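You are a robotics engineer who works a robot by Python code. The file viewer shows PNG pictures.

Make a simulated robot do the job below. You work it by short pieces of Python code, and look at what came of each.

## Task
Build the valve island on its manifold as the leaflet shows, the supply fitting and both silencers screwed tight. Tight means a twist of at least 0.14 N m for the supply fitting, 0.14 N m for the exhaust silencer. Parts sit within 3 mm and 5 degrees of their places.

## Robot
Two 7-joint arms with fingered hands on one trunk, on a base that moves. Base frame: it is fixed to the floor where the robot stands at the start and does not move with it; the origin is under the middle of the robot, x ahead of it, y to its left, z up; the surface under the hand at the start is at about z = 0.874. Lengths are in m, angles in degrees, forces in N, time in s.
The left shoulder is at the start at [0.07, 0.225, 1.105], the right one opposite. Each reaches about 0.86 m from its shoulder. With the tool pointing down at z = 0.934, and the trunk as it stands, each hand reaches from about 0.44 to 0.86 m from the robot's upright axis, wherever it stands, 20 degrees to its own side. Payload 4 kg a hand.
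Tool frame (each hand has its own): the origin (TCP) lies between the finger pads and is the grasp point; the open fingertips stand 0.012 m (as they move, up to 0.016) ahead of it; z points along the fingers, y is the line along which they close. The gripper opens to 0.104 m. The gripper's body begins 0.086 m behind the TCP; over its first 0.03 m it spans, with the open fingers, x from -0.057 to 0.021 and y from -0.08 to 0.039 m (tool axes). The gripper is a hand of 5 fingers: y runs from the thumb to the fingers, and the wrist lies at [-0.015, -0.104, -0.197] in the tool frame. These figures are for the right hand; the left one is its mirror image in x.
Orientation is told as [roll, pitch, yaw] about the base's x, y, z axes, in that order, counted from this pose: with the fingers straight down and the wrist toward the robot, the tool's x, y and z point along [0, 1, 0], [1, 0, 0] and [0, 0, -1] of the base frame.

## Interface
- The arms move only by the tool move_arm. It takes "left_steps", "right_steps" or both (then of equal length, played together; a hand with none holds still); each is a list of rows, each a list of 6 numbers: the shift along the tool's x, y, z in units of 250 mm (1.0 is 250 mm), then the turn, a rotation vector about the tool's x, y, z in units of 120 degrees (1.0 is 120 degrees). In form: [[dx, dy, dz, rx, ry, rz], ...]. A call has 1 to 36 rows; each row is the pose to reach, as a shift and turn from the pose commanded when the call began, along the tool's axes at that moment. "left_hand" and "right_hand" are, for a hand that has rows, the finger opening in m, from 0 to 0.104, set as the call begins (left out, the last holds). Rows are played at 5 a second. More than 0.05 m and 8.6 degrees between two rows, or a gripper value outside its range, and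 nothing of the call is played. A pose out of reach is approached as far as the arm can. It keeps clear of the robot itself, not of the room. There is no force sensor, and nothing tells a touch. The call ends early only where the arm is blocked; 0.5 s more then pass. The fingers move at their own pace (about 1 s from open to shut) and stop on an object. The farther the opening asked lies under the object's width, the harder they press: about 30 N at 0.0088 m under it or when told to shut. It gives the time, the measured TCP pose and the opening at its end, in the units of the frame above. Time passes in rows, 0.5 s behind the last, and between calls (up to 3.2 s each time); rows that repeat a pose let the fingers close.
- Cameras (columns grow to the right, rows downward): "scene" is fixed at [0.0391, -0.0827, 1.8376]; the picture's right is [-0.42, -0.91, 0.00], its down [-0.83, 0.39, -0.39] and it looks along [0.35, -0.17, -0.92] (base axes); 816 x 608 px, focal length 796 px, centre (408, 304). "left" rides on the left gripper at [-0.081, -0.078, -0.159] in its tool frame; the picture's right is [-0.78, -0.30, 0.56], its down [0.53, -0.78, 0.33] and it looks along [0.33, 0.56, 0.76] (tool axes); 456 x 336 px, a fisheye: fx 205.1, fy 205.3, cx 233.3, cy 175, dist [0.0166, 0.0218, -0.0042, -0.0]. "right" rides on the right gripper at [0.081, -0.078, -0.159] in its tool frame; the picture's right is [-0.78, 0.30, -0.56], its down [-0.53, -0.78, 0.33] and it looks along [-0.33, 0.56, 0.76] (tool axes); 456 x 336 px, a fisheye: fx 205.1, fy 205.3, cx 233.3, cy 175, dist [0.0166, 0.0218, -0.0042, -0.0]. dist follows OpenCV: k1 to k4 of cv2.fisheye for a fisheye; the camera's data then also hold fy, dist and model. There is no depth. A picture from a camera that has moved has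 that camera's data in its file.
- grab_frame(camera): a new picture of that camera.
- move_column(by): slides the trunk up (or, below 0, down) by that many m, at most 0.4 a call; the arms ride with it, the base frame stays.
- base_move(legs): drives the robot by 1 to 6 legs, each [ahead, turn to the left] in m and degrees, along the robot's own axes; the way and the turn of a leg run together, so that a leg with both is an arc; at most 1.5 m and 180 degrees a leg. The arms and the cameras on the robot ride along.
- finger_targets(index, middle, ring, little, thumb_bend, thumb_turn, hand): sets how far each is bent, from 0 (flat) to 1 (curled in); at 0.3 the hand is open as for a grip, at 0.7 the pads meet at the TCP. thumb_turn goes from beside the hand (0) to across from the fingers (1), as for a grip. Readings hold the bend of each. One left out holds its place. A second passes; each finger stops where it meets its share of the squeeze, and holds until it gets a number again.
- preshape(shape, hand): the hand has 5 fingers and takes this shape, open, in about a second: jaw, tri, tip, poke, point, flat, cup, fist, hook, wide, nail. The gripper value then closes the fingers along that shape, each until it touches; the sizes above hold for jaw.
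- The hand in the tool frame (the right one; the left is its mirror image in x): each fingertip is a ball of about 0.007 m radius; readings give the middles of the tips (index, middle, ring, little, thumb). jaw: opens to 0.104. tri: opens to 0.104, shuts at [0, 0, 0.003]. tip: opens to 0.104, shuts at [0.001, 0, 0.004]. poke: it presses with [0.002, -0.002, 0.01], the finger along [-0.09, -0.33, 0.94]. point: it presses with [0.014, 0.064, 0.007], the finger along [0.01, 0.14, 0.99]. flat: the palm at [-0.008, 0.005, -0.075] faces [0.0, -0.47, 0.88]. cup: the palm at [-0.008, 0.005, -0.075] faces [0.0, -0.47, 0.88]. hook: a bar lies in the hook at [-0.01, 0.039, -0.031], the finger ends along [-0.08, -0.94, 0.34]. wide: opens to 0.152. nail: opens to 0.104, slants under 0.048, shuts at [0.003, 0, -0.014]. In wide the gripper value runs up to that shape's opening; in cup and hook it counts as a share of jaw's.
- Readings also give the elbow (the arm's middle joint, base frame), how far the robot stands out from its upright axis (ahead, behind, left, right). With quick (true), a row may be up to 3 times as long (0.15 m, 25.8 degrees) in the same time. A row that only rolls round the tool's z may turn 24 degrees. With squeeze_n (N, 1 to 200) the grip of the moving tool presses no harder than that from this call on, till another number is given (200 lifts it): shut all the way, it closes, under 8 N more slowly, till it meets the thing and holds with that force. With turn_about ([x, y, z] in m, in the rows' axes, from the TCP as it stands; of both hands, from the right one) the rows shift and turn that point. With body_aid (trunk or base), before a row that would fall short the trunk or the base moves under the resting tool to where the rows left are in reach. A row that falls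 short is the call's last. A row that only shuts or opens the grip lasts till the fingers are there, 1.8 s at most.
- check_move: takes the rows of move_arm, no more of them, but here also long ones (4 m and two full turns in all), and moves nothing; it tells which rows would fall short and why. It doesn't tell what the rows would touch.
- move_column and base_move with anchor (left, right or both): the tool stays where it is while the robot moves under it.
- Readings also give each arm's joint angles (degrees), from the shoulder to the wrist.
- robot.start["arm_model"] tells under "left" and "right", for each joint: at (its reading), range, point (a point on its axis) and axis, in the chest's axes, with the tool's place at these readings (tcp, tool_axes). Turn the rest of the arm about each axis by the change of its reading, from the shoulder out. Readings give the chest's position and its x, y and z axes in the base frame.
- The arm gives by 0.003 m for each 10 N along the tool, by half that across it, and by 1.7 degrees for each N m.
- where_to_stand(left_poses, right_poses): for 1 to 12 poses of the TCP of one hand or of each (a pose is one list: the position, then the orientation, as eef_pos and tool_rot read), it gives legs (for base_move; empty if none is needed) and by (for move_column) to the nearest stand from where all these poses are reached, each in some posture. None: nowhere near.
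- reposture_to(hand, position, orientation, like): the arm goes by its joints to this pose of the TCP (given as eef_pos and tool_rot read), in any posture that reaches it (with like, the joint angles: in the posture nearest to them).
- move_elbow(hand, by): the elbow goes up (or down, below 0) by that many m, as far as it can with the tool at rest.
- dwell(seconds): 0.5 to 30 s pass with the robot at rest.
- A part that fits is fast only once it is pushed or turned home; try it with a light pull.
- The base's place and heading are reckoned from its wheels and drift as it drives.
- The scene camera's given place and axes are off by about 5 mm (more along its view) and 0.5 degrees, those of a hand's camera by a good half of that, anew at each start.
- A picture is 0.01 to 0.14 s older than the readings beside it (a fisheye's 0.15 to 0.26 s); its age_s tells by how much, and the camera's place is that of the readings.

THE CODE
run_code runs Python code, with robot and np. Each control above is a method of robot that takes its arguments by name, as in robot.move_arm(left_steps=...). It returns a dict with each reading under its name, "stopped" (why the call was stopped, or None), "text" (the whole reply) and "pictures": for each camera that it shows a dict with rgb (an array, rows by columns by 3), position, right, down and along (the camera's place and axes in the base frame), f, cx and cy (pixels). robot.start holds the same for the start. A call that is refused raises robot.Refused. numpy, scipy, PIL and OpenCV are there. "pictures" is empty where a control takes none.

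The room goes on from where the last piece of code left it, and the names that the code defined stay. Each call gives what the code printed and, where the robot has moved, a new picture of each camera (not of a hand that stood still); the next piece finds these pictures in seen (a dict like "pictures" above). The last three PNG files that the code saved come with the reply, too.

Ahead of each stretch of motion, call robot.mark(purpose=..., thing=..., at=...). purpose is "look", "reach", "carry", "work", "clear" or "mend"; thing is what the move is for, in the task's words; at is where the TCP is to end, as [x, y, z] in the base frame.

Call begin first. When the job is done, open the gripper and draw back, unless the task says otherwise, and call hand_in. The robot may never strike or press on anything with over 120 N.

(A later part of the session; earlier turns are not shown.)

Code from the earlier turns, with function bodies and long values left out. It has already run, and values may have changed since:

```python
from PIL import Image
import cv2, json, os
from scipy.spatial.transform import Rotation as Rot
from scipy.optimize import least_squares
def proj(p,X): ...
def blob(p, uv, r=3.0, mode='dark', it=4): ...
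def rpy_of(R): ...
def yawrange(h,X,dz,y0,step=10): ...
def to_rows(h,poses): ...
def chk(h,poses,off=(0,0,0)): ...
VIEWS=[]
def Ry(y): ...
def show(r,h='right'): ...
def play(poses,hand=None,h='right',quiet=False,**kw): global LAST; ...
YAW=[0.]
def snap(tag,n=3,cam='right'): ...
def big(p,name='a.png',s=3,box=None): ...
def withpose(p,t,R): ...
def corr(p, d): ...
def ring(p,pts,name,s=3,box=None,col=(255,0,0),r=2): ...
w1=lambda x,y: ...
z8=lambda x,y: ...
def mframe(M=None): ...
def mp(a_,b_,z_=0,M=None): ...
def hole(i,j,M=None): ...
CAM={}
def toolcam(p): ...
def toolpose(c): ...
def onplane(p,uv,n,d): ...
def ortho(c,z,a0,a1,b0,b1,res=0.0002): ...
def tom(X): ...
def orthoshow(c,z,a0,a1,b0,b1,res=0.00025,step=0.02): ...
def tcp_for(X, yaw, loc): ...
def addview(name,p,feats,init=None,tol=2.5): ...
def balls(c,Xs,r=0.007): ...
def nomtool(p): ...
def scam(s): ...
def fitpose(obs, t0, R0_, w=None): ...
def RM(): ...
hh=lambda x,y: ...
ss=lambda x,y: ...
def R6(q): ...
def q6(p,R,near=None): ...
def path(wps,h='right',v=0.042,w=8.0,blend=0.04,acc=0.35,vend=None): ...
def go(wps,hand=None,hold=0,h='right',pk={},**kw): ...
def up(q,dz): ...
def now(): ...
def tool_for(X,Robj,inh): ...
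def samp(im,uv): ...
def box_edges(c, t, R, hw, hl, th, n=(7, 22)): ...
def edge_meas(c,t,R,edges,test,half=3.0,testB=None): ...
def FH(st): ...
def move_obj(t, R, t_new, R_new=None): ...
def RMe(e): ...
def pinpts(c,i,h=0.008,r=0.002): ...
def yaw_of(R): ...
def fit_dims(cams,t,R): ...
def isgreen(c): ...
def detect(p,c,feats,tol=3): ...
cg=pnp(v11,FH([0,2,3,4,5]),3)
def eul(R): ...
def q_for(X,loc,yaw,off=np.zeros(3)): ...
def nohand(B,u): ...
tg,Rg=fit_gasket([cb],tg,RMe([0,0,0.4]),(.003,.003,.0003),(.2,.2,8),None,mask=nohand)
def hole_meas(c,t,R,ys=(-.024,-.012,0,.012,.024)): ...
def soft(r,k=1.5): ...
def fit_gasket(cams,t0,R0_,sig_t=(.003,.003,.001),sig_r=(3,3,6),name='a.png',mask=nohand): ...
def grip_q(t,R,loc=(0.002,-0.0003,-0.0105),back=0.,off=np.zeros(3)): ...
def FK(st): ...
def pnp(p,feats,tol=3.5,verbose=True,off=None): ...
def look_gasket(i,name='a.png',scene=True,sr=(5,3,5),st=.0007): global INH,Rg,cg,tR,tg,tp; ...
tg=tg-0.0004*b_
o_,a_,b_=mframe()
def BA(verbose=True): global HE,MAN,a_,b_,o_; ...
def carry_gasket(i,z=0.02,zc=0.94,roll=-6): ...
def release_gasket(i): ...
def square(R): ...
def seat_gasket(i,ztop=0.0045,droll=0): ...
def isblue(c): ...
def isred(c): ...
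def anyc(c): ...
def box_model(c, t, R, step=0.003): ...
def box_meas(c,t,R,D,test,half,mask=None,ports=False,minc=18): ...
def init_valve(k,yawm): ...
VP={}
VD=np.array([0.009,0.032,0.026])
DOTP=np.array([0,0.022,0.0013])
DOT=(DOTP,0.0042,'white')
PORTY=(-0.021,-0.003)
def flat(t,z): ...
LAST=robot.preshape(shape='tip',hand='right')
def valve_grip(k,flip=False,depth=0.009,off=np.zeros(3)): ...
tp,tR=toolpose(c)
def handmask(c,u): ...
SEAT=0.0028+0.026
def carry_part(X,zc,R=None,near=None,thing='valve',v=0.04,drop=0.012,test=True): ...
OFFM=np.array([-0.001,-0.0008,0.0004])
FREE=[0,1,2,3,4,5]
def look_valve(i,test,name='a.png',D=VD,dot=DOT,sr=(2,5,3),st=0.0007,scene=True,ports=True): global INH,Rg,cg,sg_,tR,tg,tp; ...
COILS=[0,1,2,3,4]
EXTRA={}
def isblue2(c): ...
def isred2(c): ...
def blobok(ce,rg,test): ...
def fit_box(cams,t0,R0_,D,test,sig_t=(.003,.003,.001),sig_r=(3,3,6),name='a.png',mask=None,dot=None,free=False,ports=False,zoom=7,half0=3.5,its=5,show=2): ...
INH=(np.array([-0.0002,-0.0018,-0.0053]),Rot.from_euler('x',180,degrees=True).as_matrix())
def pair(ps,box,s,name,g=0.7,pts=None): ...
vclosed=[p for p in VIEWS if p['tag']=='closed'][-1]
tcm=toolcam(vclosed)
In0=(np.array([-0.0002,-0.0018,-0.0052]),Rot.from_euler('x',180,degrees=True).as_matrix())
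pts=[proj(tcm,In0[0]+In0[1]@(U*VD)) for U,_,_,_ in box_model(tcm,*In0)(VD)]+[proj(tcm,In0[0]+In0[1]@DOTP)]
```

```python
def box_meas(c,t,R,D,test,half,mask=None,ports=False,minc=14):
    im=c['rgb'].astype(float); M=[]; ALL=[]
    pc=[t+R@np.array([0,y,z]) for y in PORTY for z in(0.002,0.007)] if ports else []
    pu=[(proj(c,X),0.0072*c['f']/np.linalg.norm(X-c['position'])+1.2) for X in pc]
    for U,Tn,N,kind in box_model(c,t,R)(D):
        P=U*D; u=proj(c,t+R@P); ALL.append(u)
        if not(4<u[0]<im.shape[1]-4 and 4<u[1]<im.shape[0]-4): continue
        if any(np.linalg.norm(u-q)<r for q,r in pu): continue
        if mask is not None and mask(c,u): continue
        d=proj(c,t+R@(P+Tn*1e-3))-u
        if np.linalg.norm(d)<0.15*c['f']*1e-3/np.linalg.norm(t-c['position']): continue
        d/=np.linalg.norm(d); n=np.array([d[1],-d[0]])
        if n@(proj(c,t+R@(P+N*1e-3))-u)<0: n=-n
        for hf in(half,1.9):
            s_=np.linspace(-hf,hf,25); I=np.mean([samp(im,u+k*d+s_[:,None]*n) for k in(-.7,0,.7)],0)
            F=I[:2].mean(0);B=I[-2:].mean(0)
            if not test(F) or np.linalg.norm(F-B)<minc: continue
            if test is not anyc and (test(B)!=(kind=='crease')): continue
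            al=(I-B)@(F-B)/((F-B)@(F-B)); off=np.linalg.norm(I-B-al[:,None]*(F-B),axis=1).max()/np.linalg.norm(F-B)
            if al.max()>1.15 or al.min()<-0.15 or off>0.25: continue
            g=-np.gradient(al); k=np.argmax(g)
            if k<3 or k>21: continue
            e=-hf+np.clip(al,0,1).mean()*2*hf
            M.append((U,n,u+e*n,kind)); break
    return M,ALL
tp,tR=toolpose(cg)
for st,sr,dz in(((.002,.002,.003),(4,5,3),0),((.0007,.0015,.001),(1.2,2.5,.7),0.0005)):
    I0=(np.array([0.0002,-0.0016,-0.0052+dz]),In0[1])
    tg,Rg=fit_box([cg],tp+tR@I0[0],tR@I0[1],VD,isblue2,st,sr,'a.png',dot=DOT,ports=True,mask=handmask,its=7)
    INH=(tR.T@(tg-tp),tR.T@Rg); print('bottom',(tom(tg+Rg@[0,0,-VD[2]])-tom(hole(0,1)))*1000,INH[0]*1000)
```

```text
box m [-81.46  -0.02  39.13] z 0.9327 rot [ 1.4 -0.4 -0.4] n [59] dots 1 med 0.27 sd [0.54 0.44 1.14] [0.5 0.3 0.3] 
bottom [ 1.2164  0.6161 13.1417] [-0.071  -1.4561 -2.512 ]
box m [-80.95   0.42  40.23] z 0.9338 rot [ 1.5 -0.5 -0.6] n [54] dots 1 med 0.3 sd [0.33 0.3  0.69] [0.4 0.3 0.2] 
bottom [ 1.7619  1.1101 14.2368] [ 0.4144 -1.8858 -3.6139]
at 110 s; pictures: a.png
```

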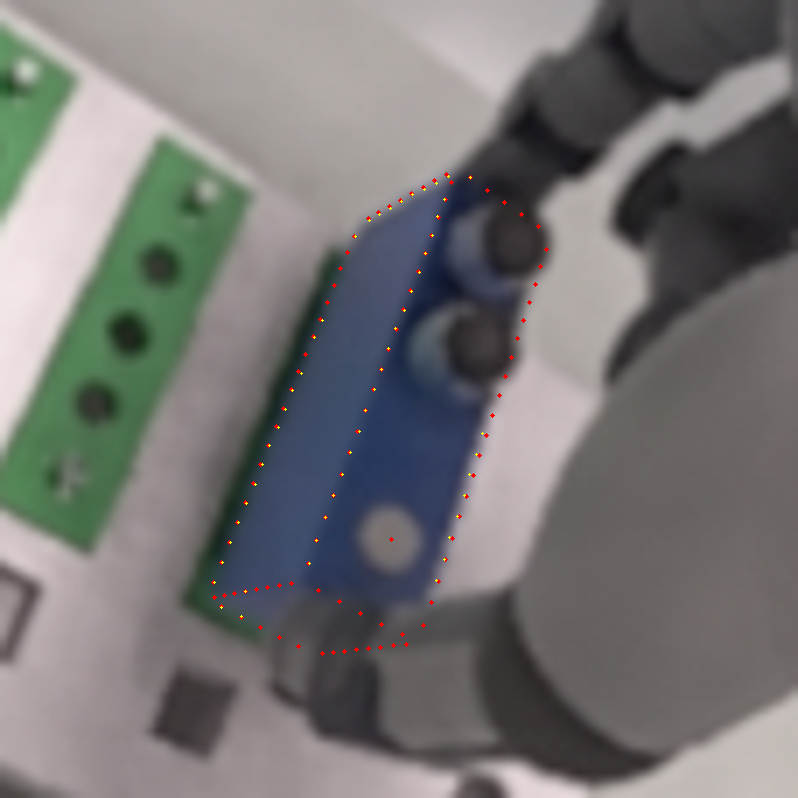

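```python
def lower_part(bot,R,Xgoal,z1,z2,Rn=None,hold=2):
    Rn=square(R) if Rn is None else Rn
    qa=move_obj(bot,R,Xgoal+[0,0,z1],Rn); qb=move_obj(bot,R,Xgoal+[0,0,z2],Rn)
    n=max(3,int((z1-z2)/0.002)); Q=[qa,qa]+[qa+(qb-qa)*(k+1)/n for k in range(n)]+[qb]*hold
    r=play([(x[:3],R6(x)) for x in Q]); YAW[0]=qb[3]; return r
bot=hole(0,1)+RM()@[0.00135,0.00075,0.0134]; INH=(np.array([0.00005,-0.00155,-0.0028]),INH[1])
lower_part(bot,RMe([1.4,-0.4,-0.45]),hole(0,1)+0.0001*b_,0.0105,0.0018,RMe([0.4,0,0]))
look_valve(0,isblue2,scene=False,sr=(3,4,2),st=0.003)
```

```text
t 112.0 pos [0.3283, -0.1735, 0.921] rot [-1.5, -0.8, 157.1] gap 0.0574 stopped None
  cmd [ 0.3281 -0.1731  0.9183] [ -1.29  -1.21 157.06] tips [0.0003, 0.0352, 0.004] [0.0006, -0.0381, 0.003] q [25.1, 36.3, -50.6, 96.3, 77.5, -100.3, -112.2]
pnp n 15 rms 0.09 tool-cmd [-0.96 -1.97  2.6 ]
box m [-81.49   1.15  32.11] z 0.9257 rot [ 4.1 -4.9 -2.2] n [54] dots 1 med 0.34 sd [0.55 0.48 1.15] [0.4 0.3 0.3] 
bottom err [3.29 2.9  6.27] inh [ 0.92 -2.67 -4.88] turned in hand [3.1 5.  1.9]
at 112 s; pictures: scene, right, a.png
```

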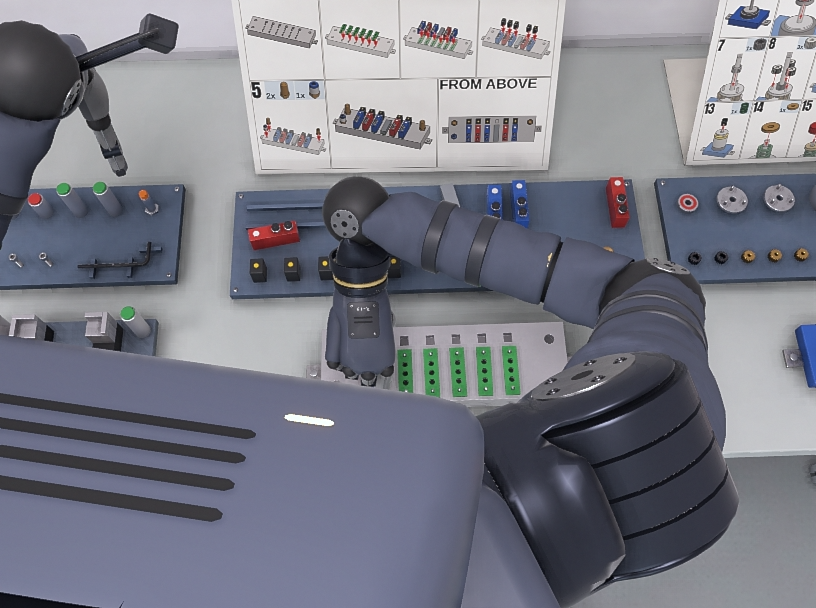

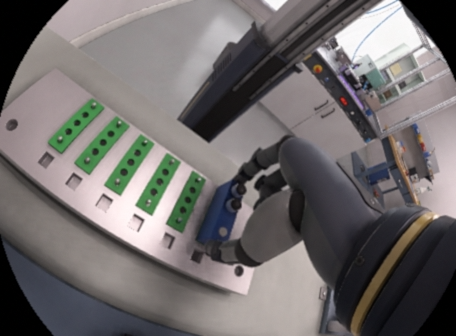

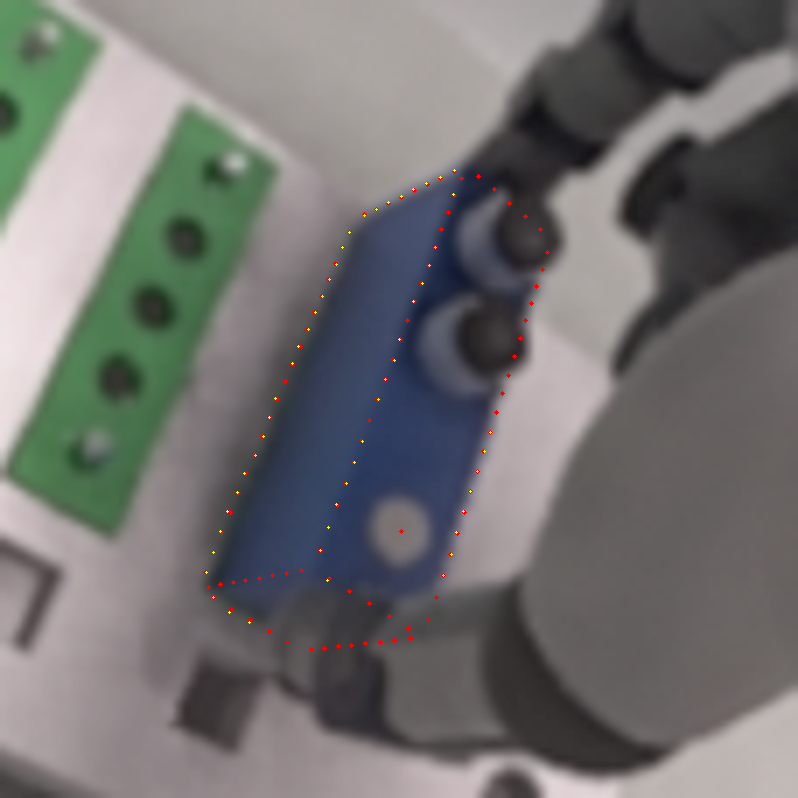

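```python
def outline(c,t,R,D): return [proj(c,t+R@(U*D)) for U,_,_,_ in box_model(c,t,R,0.0015)(D)]
def over(c,sets,box,s,g=0.6):
    im=np.array(Image.fromarray(c['rgb']).crop(box).resize(((box[2]-box[0])*s,(box[3]-box[1])*s),Image.BICUBIC)); im=(255*(im/255.)**g).astype(np.uint8)
    for pts,col in sets:
        for uv in pts: cv2.circle(im,(int((uv[0]-box[0])*s),int((uv[1]-box[1])*s)),1,col,-1)
    return im
box=(190,172,255,256)
ts=hole(0,1)+[0,0,SEAT]; tu=ts+[0,0,0.0047]
A=over(cg,[(outline(cg,ts,RM(),VD)+[proj(cg,ts+RM()@DOTP)],(255,0,0))],box,12); B=over(cg,[(outline(cg,tu,RM(),VD)+[proj(cg,tu+RM()@DOTP)],(255,255,0))],box,12)
Image.fromarray(np.hstack([A,B])).save('a.png')
l=snap('l',cam='left'); big(l,'b.png',8,(376,236,456,336))
print(blob(cg,proj(cg,tg+Rg@DOTP),6,'white'))
```

```text
[223.3787 231.8324]
at 112 s; pictures: a.png, b.png
```

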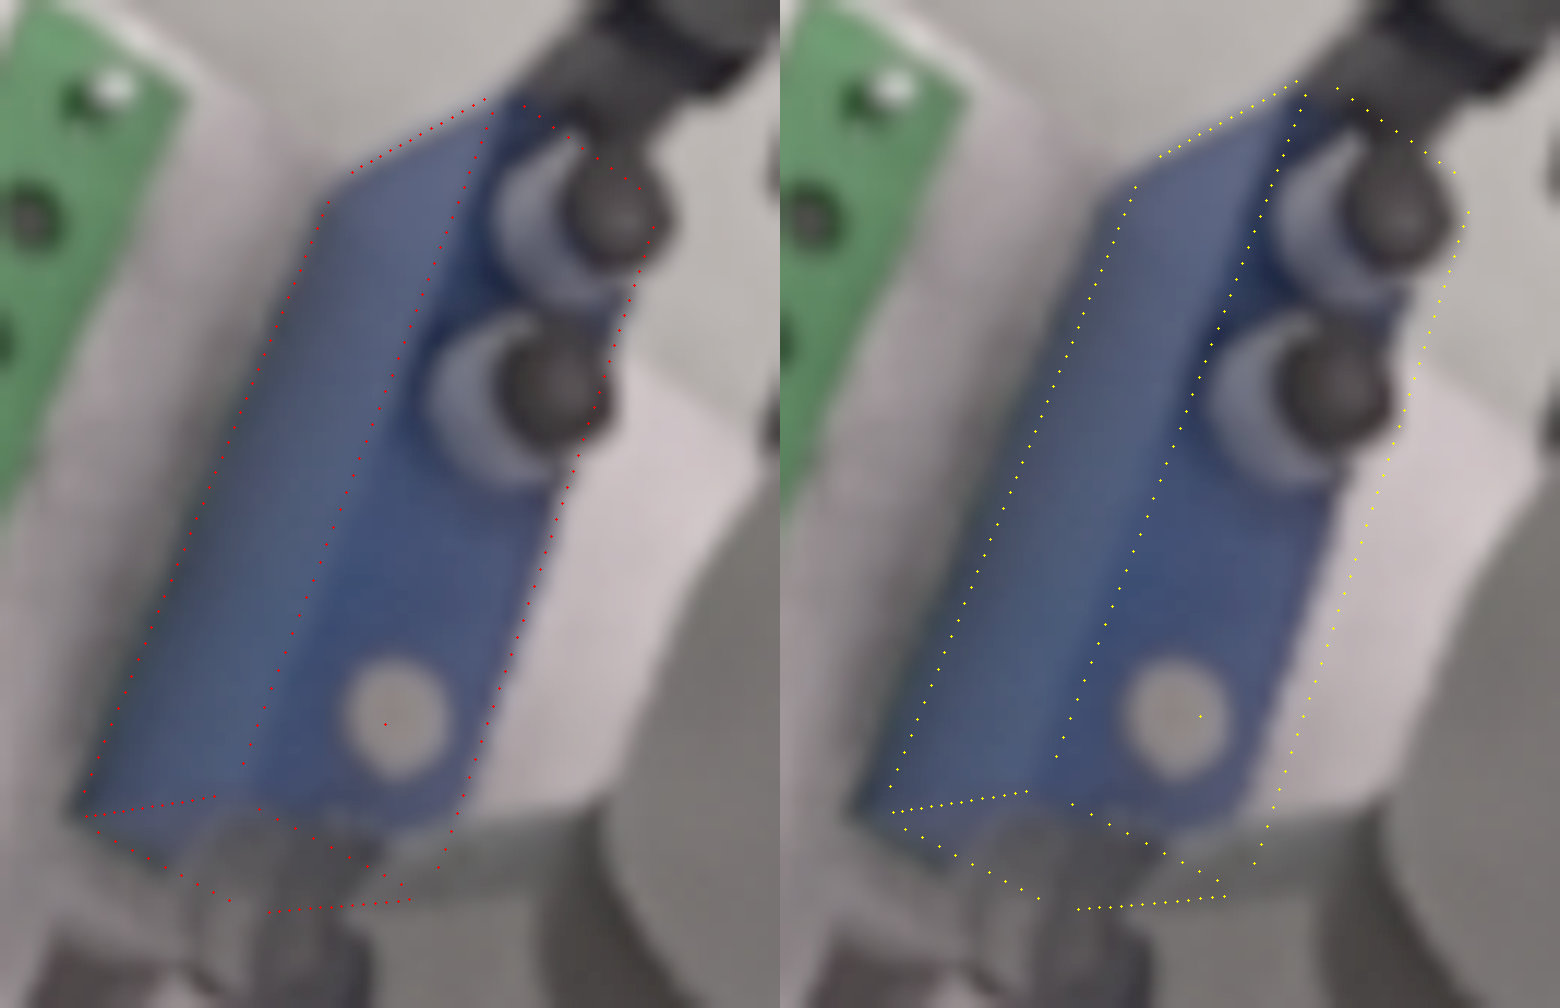

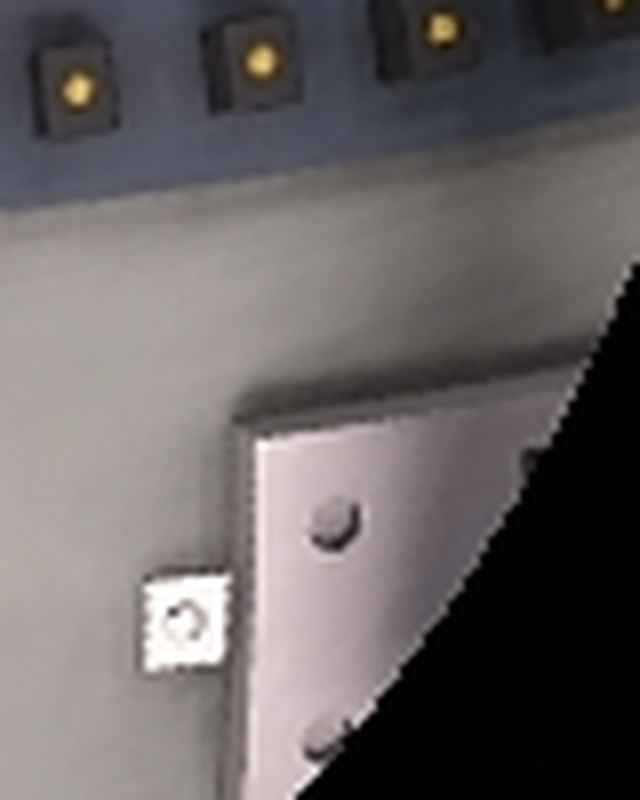

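```python
def dotz(c,X0,mode='white',rad=0.0042):
    u=blob(c,proj(c,X0),rad*c['f']/np.linalg.norm(X0-c['position'])+1.3,mode,6)
    f=lambda z:proj(c,X0+[0,0,z[0]])-u
    r=least_squares(f,[0.]); return (r.x[0]*1000).round(2),r.fun.round(2)
print(dotz(cg,hole(0,1)+[0,0,SEAT]+RM()@DOTP))
cprev=cg
q=now(); robot.mark(purpose='work',thing='blue valve',at=list(map(float,q[:3]-[0,0,0.004])))
go([up(q,-0.0045)],pk=dict(v=0.002,acc=0.6),hold=1,hand=0.0,squeeze_n=24)
v=snap('m'); cg=pnp(v,FK([1,2,3,4,5]),3); print(dotz(cg,hole(0,1)+[0,0,SEAT]+RM()@DOTP))
A=over(cg,[(outline(cg,ts,RM(),VD)+[proj(cg,ts+RM()@DOTP)],(255,0,0))],box,12); B=over(cprev,[(outline(cprev,ts,RM(),VD)+[proj(cprev,ts+RM()@DOTP)],(255,0,0))],box,12)
Image.fromarray(np.hstack([B,A])).save('a.png')
```

```text
(np.float64(2.15), array([0.05, 0.24]))
t 113.1 pos [0.3284, -0.1744, 0.9215] rot [-1.6, -0.9, 157.4] gap 0.0533 stopped None
  cmd [ 0.3281 -0.1731  0.9138] [ -1.29  -1.21 157.06] tips [-0.0006, 0.034, 0.0034] [-0.0005, -0.0383, 0.0029] q [25.1, 36.2, -50.7, 96.1, 77.3, -100.4, -112.5]
pnp n 15 rms 0.1 tool-cmd [-1.01 -2.72  6.15]
(np.float64(2.0), array([0.04, 0.18]))
at 113 s; pictures: scene, right, a.png
```

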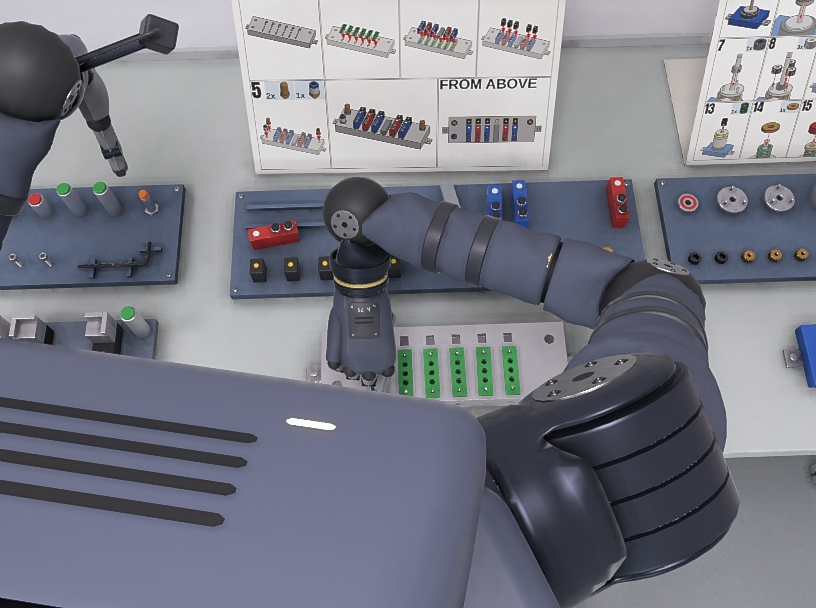

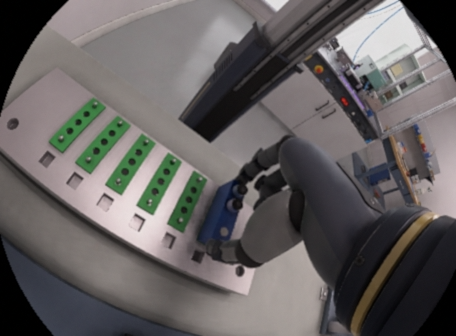

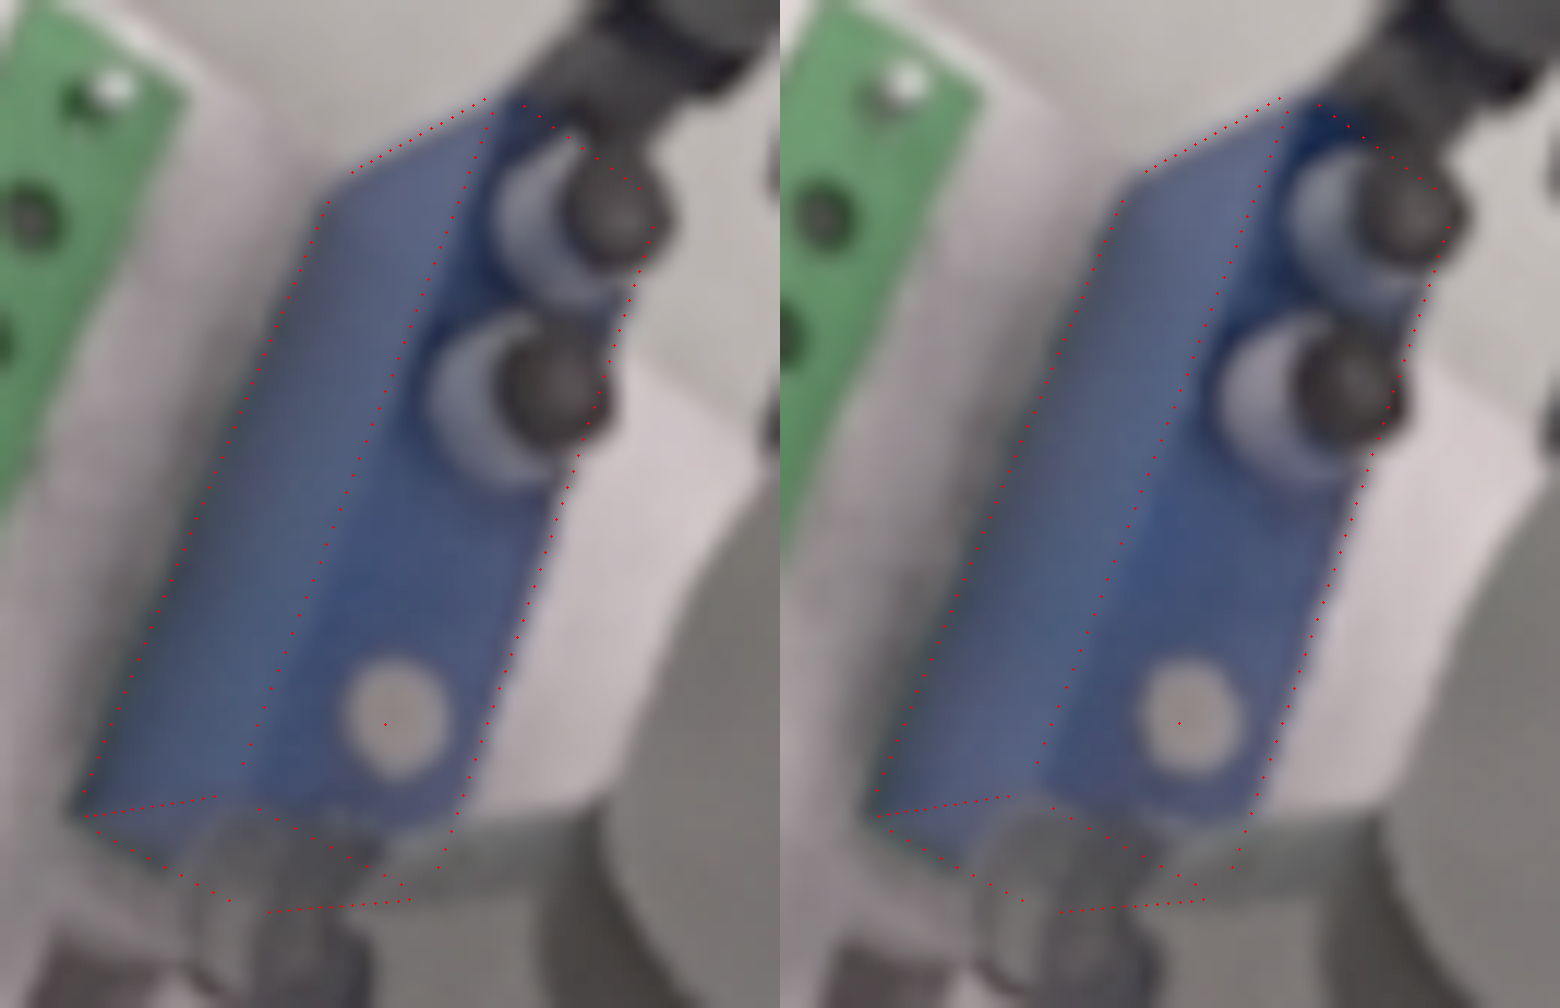

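```python
def release_valve(i,zrelax,opening=0.076,thing='valve'):
    q=now(); q[2]=zrelax; robot.mark(purpose='clear',thing=thing,at=list(map(float,q[:3]+[0,0,0.04])))
    go([q],hand=opening,hold=2,pk=dict(v=0.006,acc=0.7),squeeze_n=14)
    if i in FREE: FREE.remove(i)
release_valve(0,0.9203,thing='blue valve')
OFFT=np.array([-0.0008,-0.0004,0.0005]); TIPC=np.array([0.0001,-0.0008,0.003])
qg=valve_grip('redA',depth=0.0105,off=OFFT); print(qg)
robot.mark(purpose='reach',thing='red valve',at=list(map(float,qg[:3])))
q=now()
go([(q[0],q[1],0.965,*q[3:]),(qg[0],qg[1],0.95,qg[3]),up(qg,0.022)],hold=2,pk=dict(blend=0.02,w=8.3))
v=snap('hover_redA'); s=snap('s',cam='scene')
FT={f'c{i}':('yellow',0.0042,0.2) for i in range(5)}
c=pnp(v,FT,3,off=OFFT); tp,tR=toolpose(c)
t,R=fit_box([c,CAM['sc']],*VP['redA'],VD,isred,(.002,.002,.0004),(.1,.1,3),'a.png',dot=DOT,ports=True,mask=handmask); VP['redA']=(t,R)
T_=np.array(LAST['right_fingertips']); Xs=tp+T_[[0,4]]@tR.T; print('tips rel valve',(Xs-t)@R*1000)
big(v,'b.png',3)
fit_box([scam(s)],hole(0,1)+[0,0,SEAT],RM(),VD,isblue2,(.001,.0003,.003),(.5,.5,2),'c.png',dot=DOT,ports=True)
```

```text
t 114.4 pos [0.3291, -0.1729, 0.9199] rot [-1.4, -1.2, 157.1] gap 0.0747 stopped None
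  cmd [ 0.3281 -0.1731  0.9203] [ -1.29  -1.21 157.06] tips [0.0, 0.0455, 0.004] [0.0, -0.0466, 0.0027] q [25.1, 36.1, -50.6, 96.1, 77.6, -100.4, -112.2]
[ 0.5714 -0.1287  0.8949 76.4106  0.      0.    ]
t 117.5 pos [0.5714, -0.1292, 0.9174] rot [-0.1, -0.1, 76.6] gap 0.0746 stopped None
  cmd [ 0.5714 -0.1287  0.9169] [ 0.    0.   76.41] tips [0.0, 0.0455, 0.004] [0.0, -0.046, 0.0029] q [37.0, 21.4, -39.0, 63.4, 70.2, -66.1, -63.9]
pnp n 4 rms 0.05 tool-cmd [-1.48 -0.89  0.51]
box m [-220.61  203.31    9.48] z 0.903 rot [-0.  -0.3 99.7] n [76, 57] dots 2 med 0.41 sd [0.11 0.11 0.25] [0.1 0.1 0.1] 
tips rel valve [[ -0.4347  45.6368  10.3197]
 [  0.2641 -45.8601  11.4555]]
box m [-82.49   0.06  30.78] z 0.9243 rot [0.  0.1 0.3] n [40] dots 1 med 0.13 sd [0.13 0.29 0.95] [0.5 0.4 0.3]
at 118 s; pictures: scene, right, a.png, b.png, c.png
```

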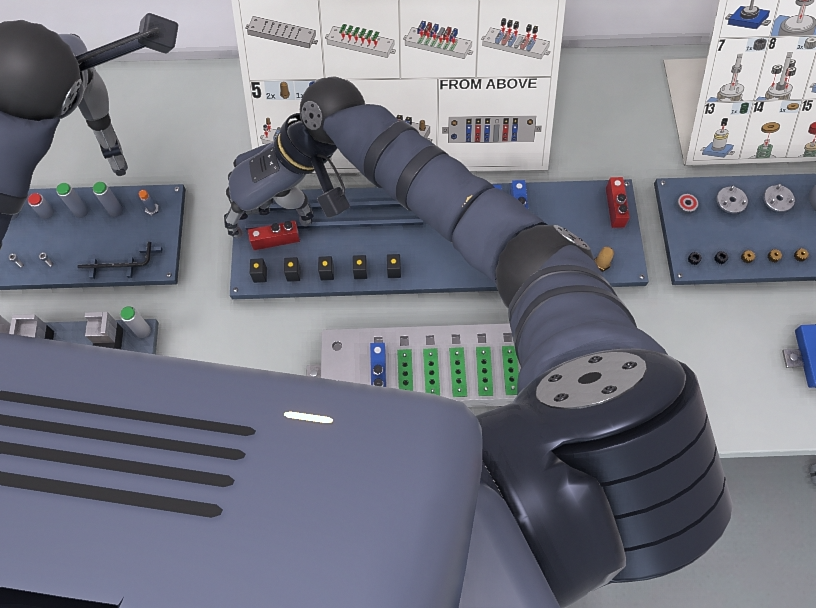

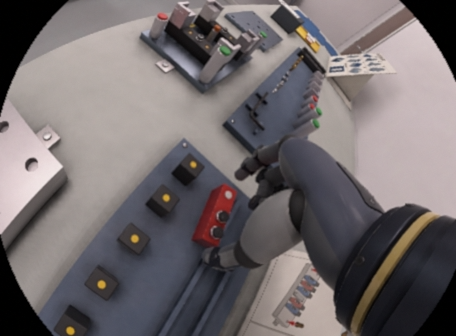

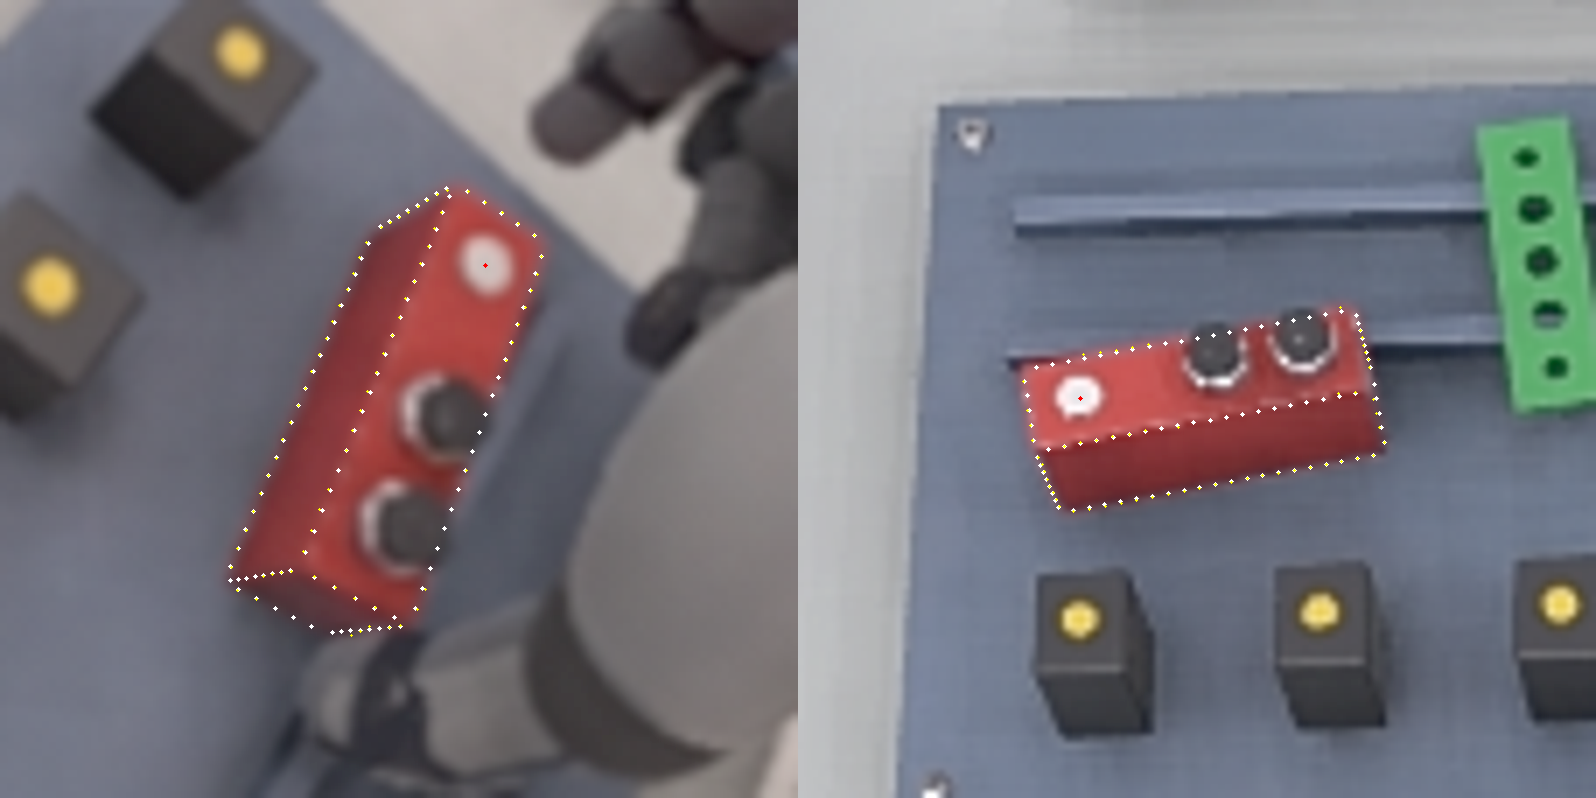

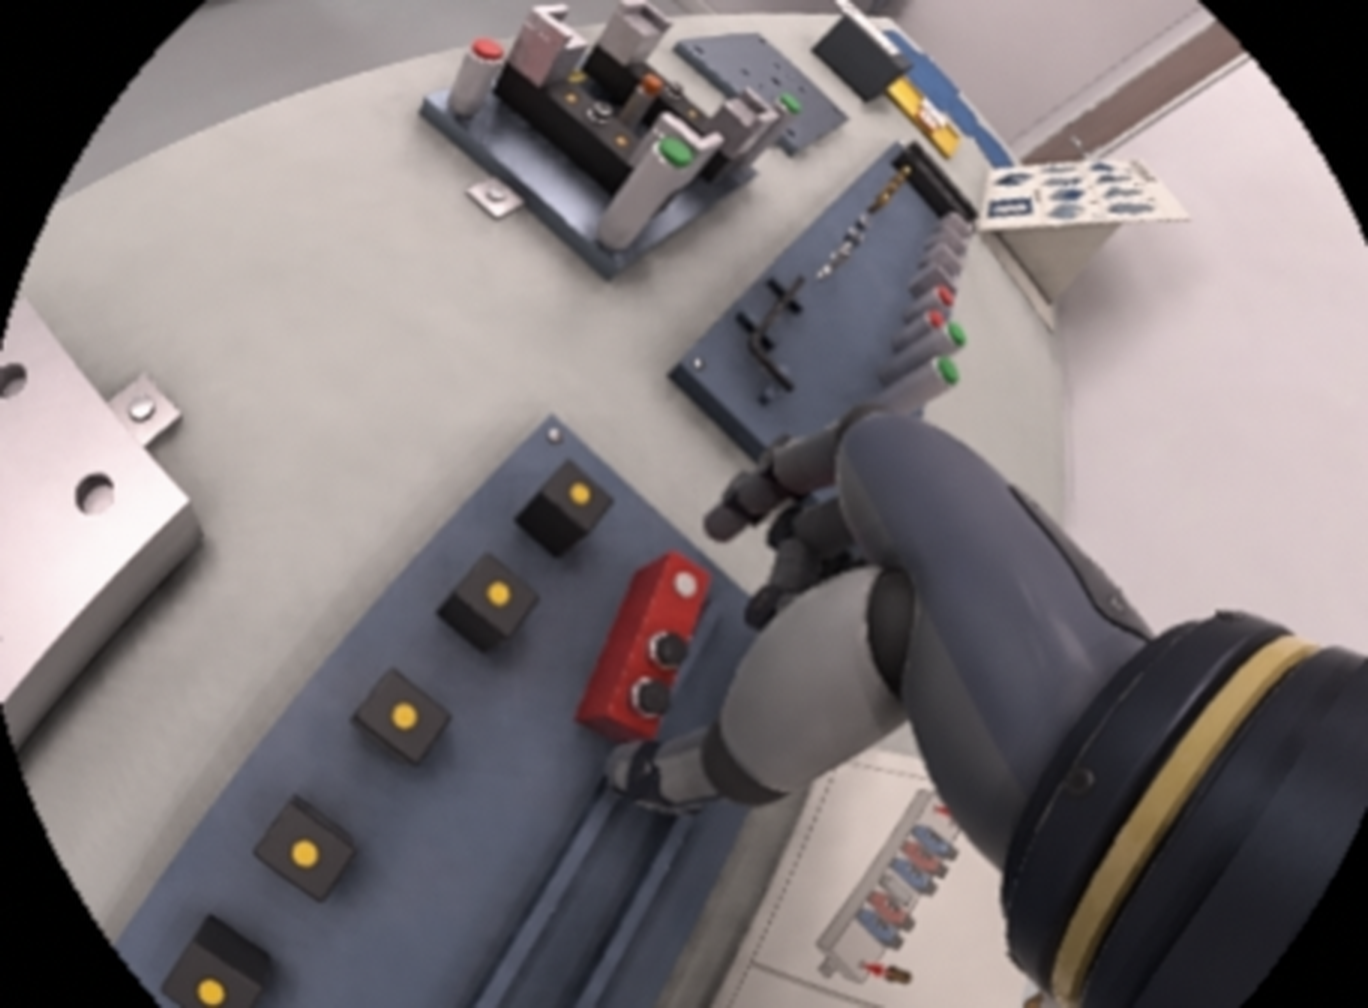

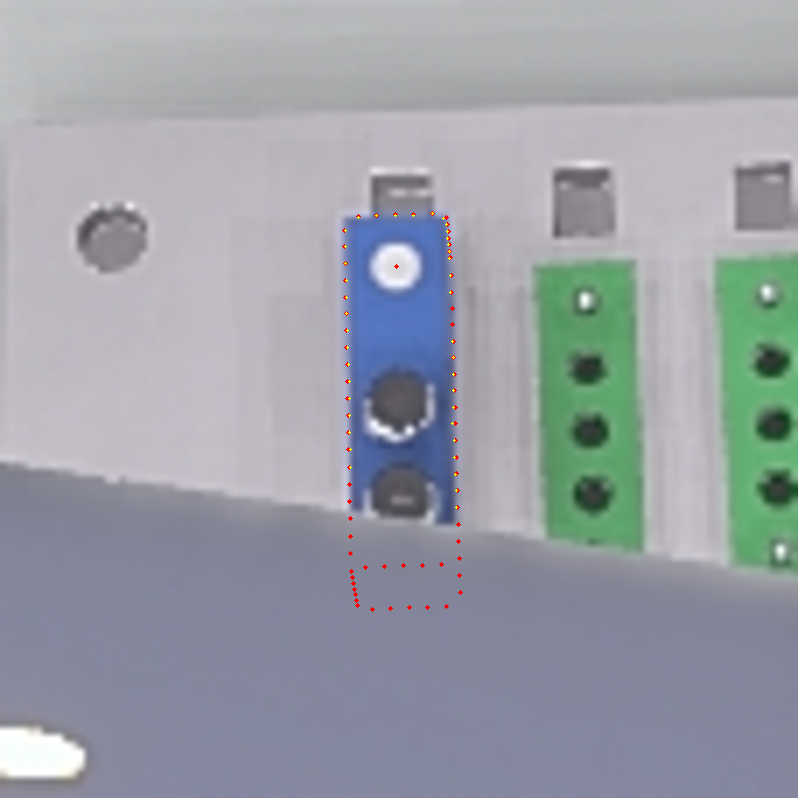

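```python
import inspect
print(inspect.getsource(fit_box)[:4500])
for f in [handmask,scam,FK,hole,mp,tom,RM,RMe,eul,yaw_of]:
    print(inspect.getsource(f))
s=snap('s',3,'scene'); big(s,'a.png',2); v=snap('x',3); big(v,'b.png',3)
```

```text
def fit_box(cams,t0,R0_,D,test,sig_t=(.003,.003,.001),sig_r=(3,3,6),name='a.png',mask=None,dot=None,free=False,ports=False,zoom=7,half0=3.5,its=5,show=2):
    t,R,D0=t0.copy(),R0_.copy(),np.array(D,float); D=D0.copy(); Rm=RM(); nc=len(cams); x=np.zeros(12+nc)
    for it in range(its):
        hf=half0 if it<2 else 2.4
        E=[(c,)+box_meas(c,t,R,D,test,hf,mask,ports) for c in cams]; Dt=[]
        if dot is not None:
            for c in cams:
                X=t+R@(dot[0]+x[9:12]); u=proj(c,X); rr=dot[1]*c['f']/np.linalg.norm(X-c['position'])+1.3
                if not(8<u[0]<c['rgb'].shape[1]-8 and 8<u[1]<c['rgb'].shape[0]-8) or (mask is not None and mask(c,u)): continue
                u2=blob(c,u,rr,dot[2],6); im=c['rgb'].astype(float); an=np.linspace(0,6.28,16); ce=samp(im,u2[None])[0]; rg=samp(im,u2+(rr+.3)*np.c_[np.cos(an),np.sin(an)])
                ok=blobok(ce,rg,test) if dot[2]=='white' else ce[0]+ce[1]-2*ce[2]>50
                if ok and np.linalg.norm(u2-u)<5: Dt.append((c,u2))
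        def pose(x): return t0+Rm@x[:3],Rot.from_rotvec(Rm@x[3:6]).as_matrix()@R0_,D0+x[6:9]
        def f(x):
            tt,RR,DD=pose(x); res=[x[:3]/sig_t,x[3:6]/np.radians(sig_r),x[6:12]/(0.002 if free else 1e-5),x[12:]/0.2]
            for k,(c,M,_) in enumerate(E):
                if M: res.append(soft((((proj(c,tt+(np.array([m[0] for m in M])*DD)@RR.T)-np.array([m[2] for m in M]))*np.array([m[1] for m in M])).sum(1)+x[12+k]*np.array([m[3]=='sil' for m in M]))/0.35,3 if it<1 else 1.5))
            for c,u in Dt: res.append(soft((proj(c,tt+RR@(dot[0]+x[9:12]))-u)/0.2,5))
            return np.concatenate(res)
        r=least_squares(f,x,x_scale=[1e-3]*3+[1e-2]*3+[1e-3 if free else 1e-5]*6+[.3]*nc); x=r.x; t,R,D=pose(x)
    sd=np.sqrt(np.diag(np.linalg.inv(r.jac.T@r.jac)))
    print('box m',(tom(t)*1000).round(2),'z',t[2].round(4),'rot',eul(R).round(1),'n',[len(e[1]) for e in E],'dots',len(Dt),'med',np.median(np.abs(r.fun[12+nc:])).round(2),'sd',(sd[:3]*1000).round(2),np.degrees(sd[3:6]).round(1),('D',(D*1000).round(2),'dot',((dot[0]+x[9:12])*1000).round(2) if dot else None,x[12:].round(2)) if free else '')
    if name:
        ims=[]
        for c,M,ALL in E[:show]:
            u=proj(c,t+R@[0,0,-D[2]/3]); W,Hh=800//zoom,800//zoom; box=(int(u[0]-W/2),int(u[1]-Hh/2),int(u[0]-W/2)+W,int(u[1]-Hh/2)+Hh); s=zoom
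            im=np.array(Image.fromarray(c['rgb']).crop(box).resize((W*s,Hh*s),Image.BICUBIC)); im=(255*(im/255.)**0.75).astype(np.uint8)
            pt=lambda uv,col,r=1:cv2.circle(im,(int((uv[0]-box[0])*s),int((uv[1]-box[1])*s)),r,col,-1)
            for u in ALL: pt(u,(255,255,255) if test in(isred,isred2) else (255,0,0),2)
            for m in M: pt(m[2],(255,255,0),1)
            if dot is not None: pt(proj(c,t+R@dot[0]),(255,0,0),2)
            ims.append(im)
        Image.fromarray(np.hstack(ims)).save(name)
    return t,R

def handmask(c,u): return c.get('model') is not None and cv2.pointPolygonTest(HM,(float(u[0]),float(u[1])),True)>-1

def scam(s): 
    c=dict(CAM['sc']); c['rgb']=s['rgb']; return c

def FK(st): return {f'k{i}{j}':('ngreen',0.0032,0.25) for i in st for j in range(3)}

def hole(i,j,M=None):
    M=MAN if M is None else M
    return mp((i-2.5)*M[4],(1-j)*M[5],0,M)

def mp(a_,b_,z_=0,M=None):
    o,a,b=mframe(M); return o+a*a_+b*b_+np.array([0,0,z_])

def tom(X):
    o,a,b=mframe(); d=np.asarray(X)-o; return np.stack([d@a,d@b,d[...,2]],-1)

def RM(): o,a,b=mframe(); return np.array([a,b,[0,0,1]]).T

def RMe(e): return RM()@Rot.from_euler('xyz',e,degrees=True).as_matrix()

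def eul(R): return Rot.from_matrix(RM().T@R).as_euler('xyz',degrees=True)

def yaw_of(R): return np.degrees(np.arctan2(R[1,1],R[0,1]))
at 118 s; pictures: a.png, b.png
```

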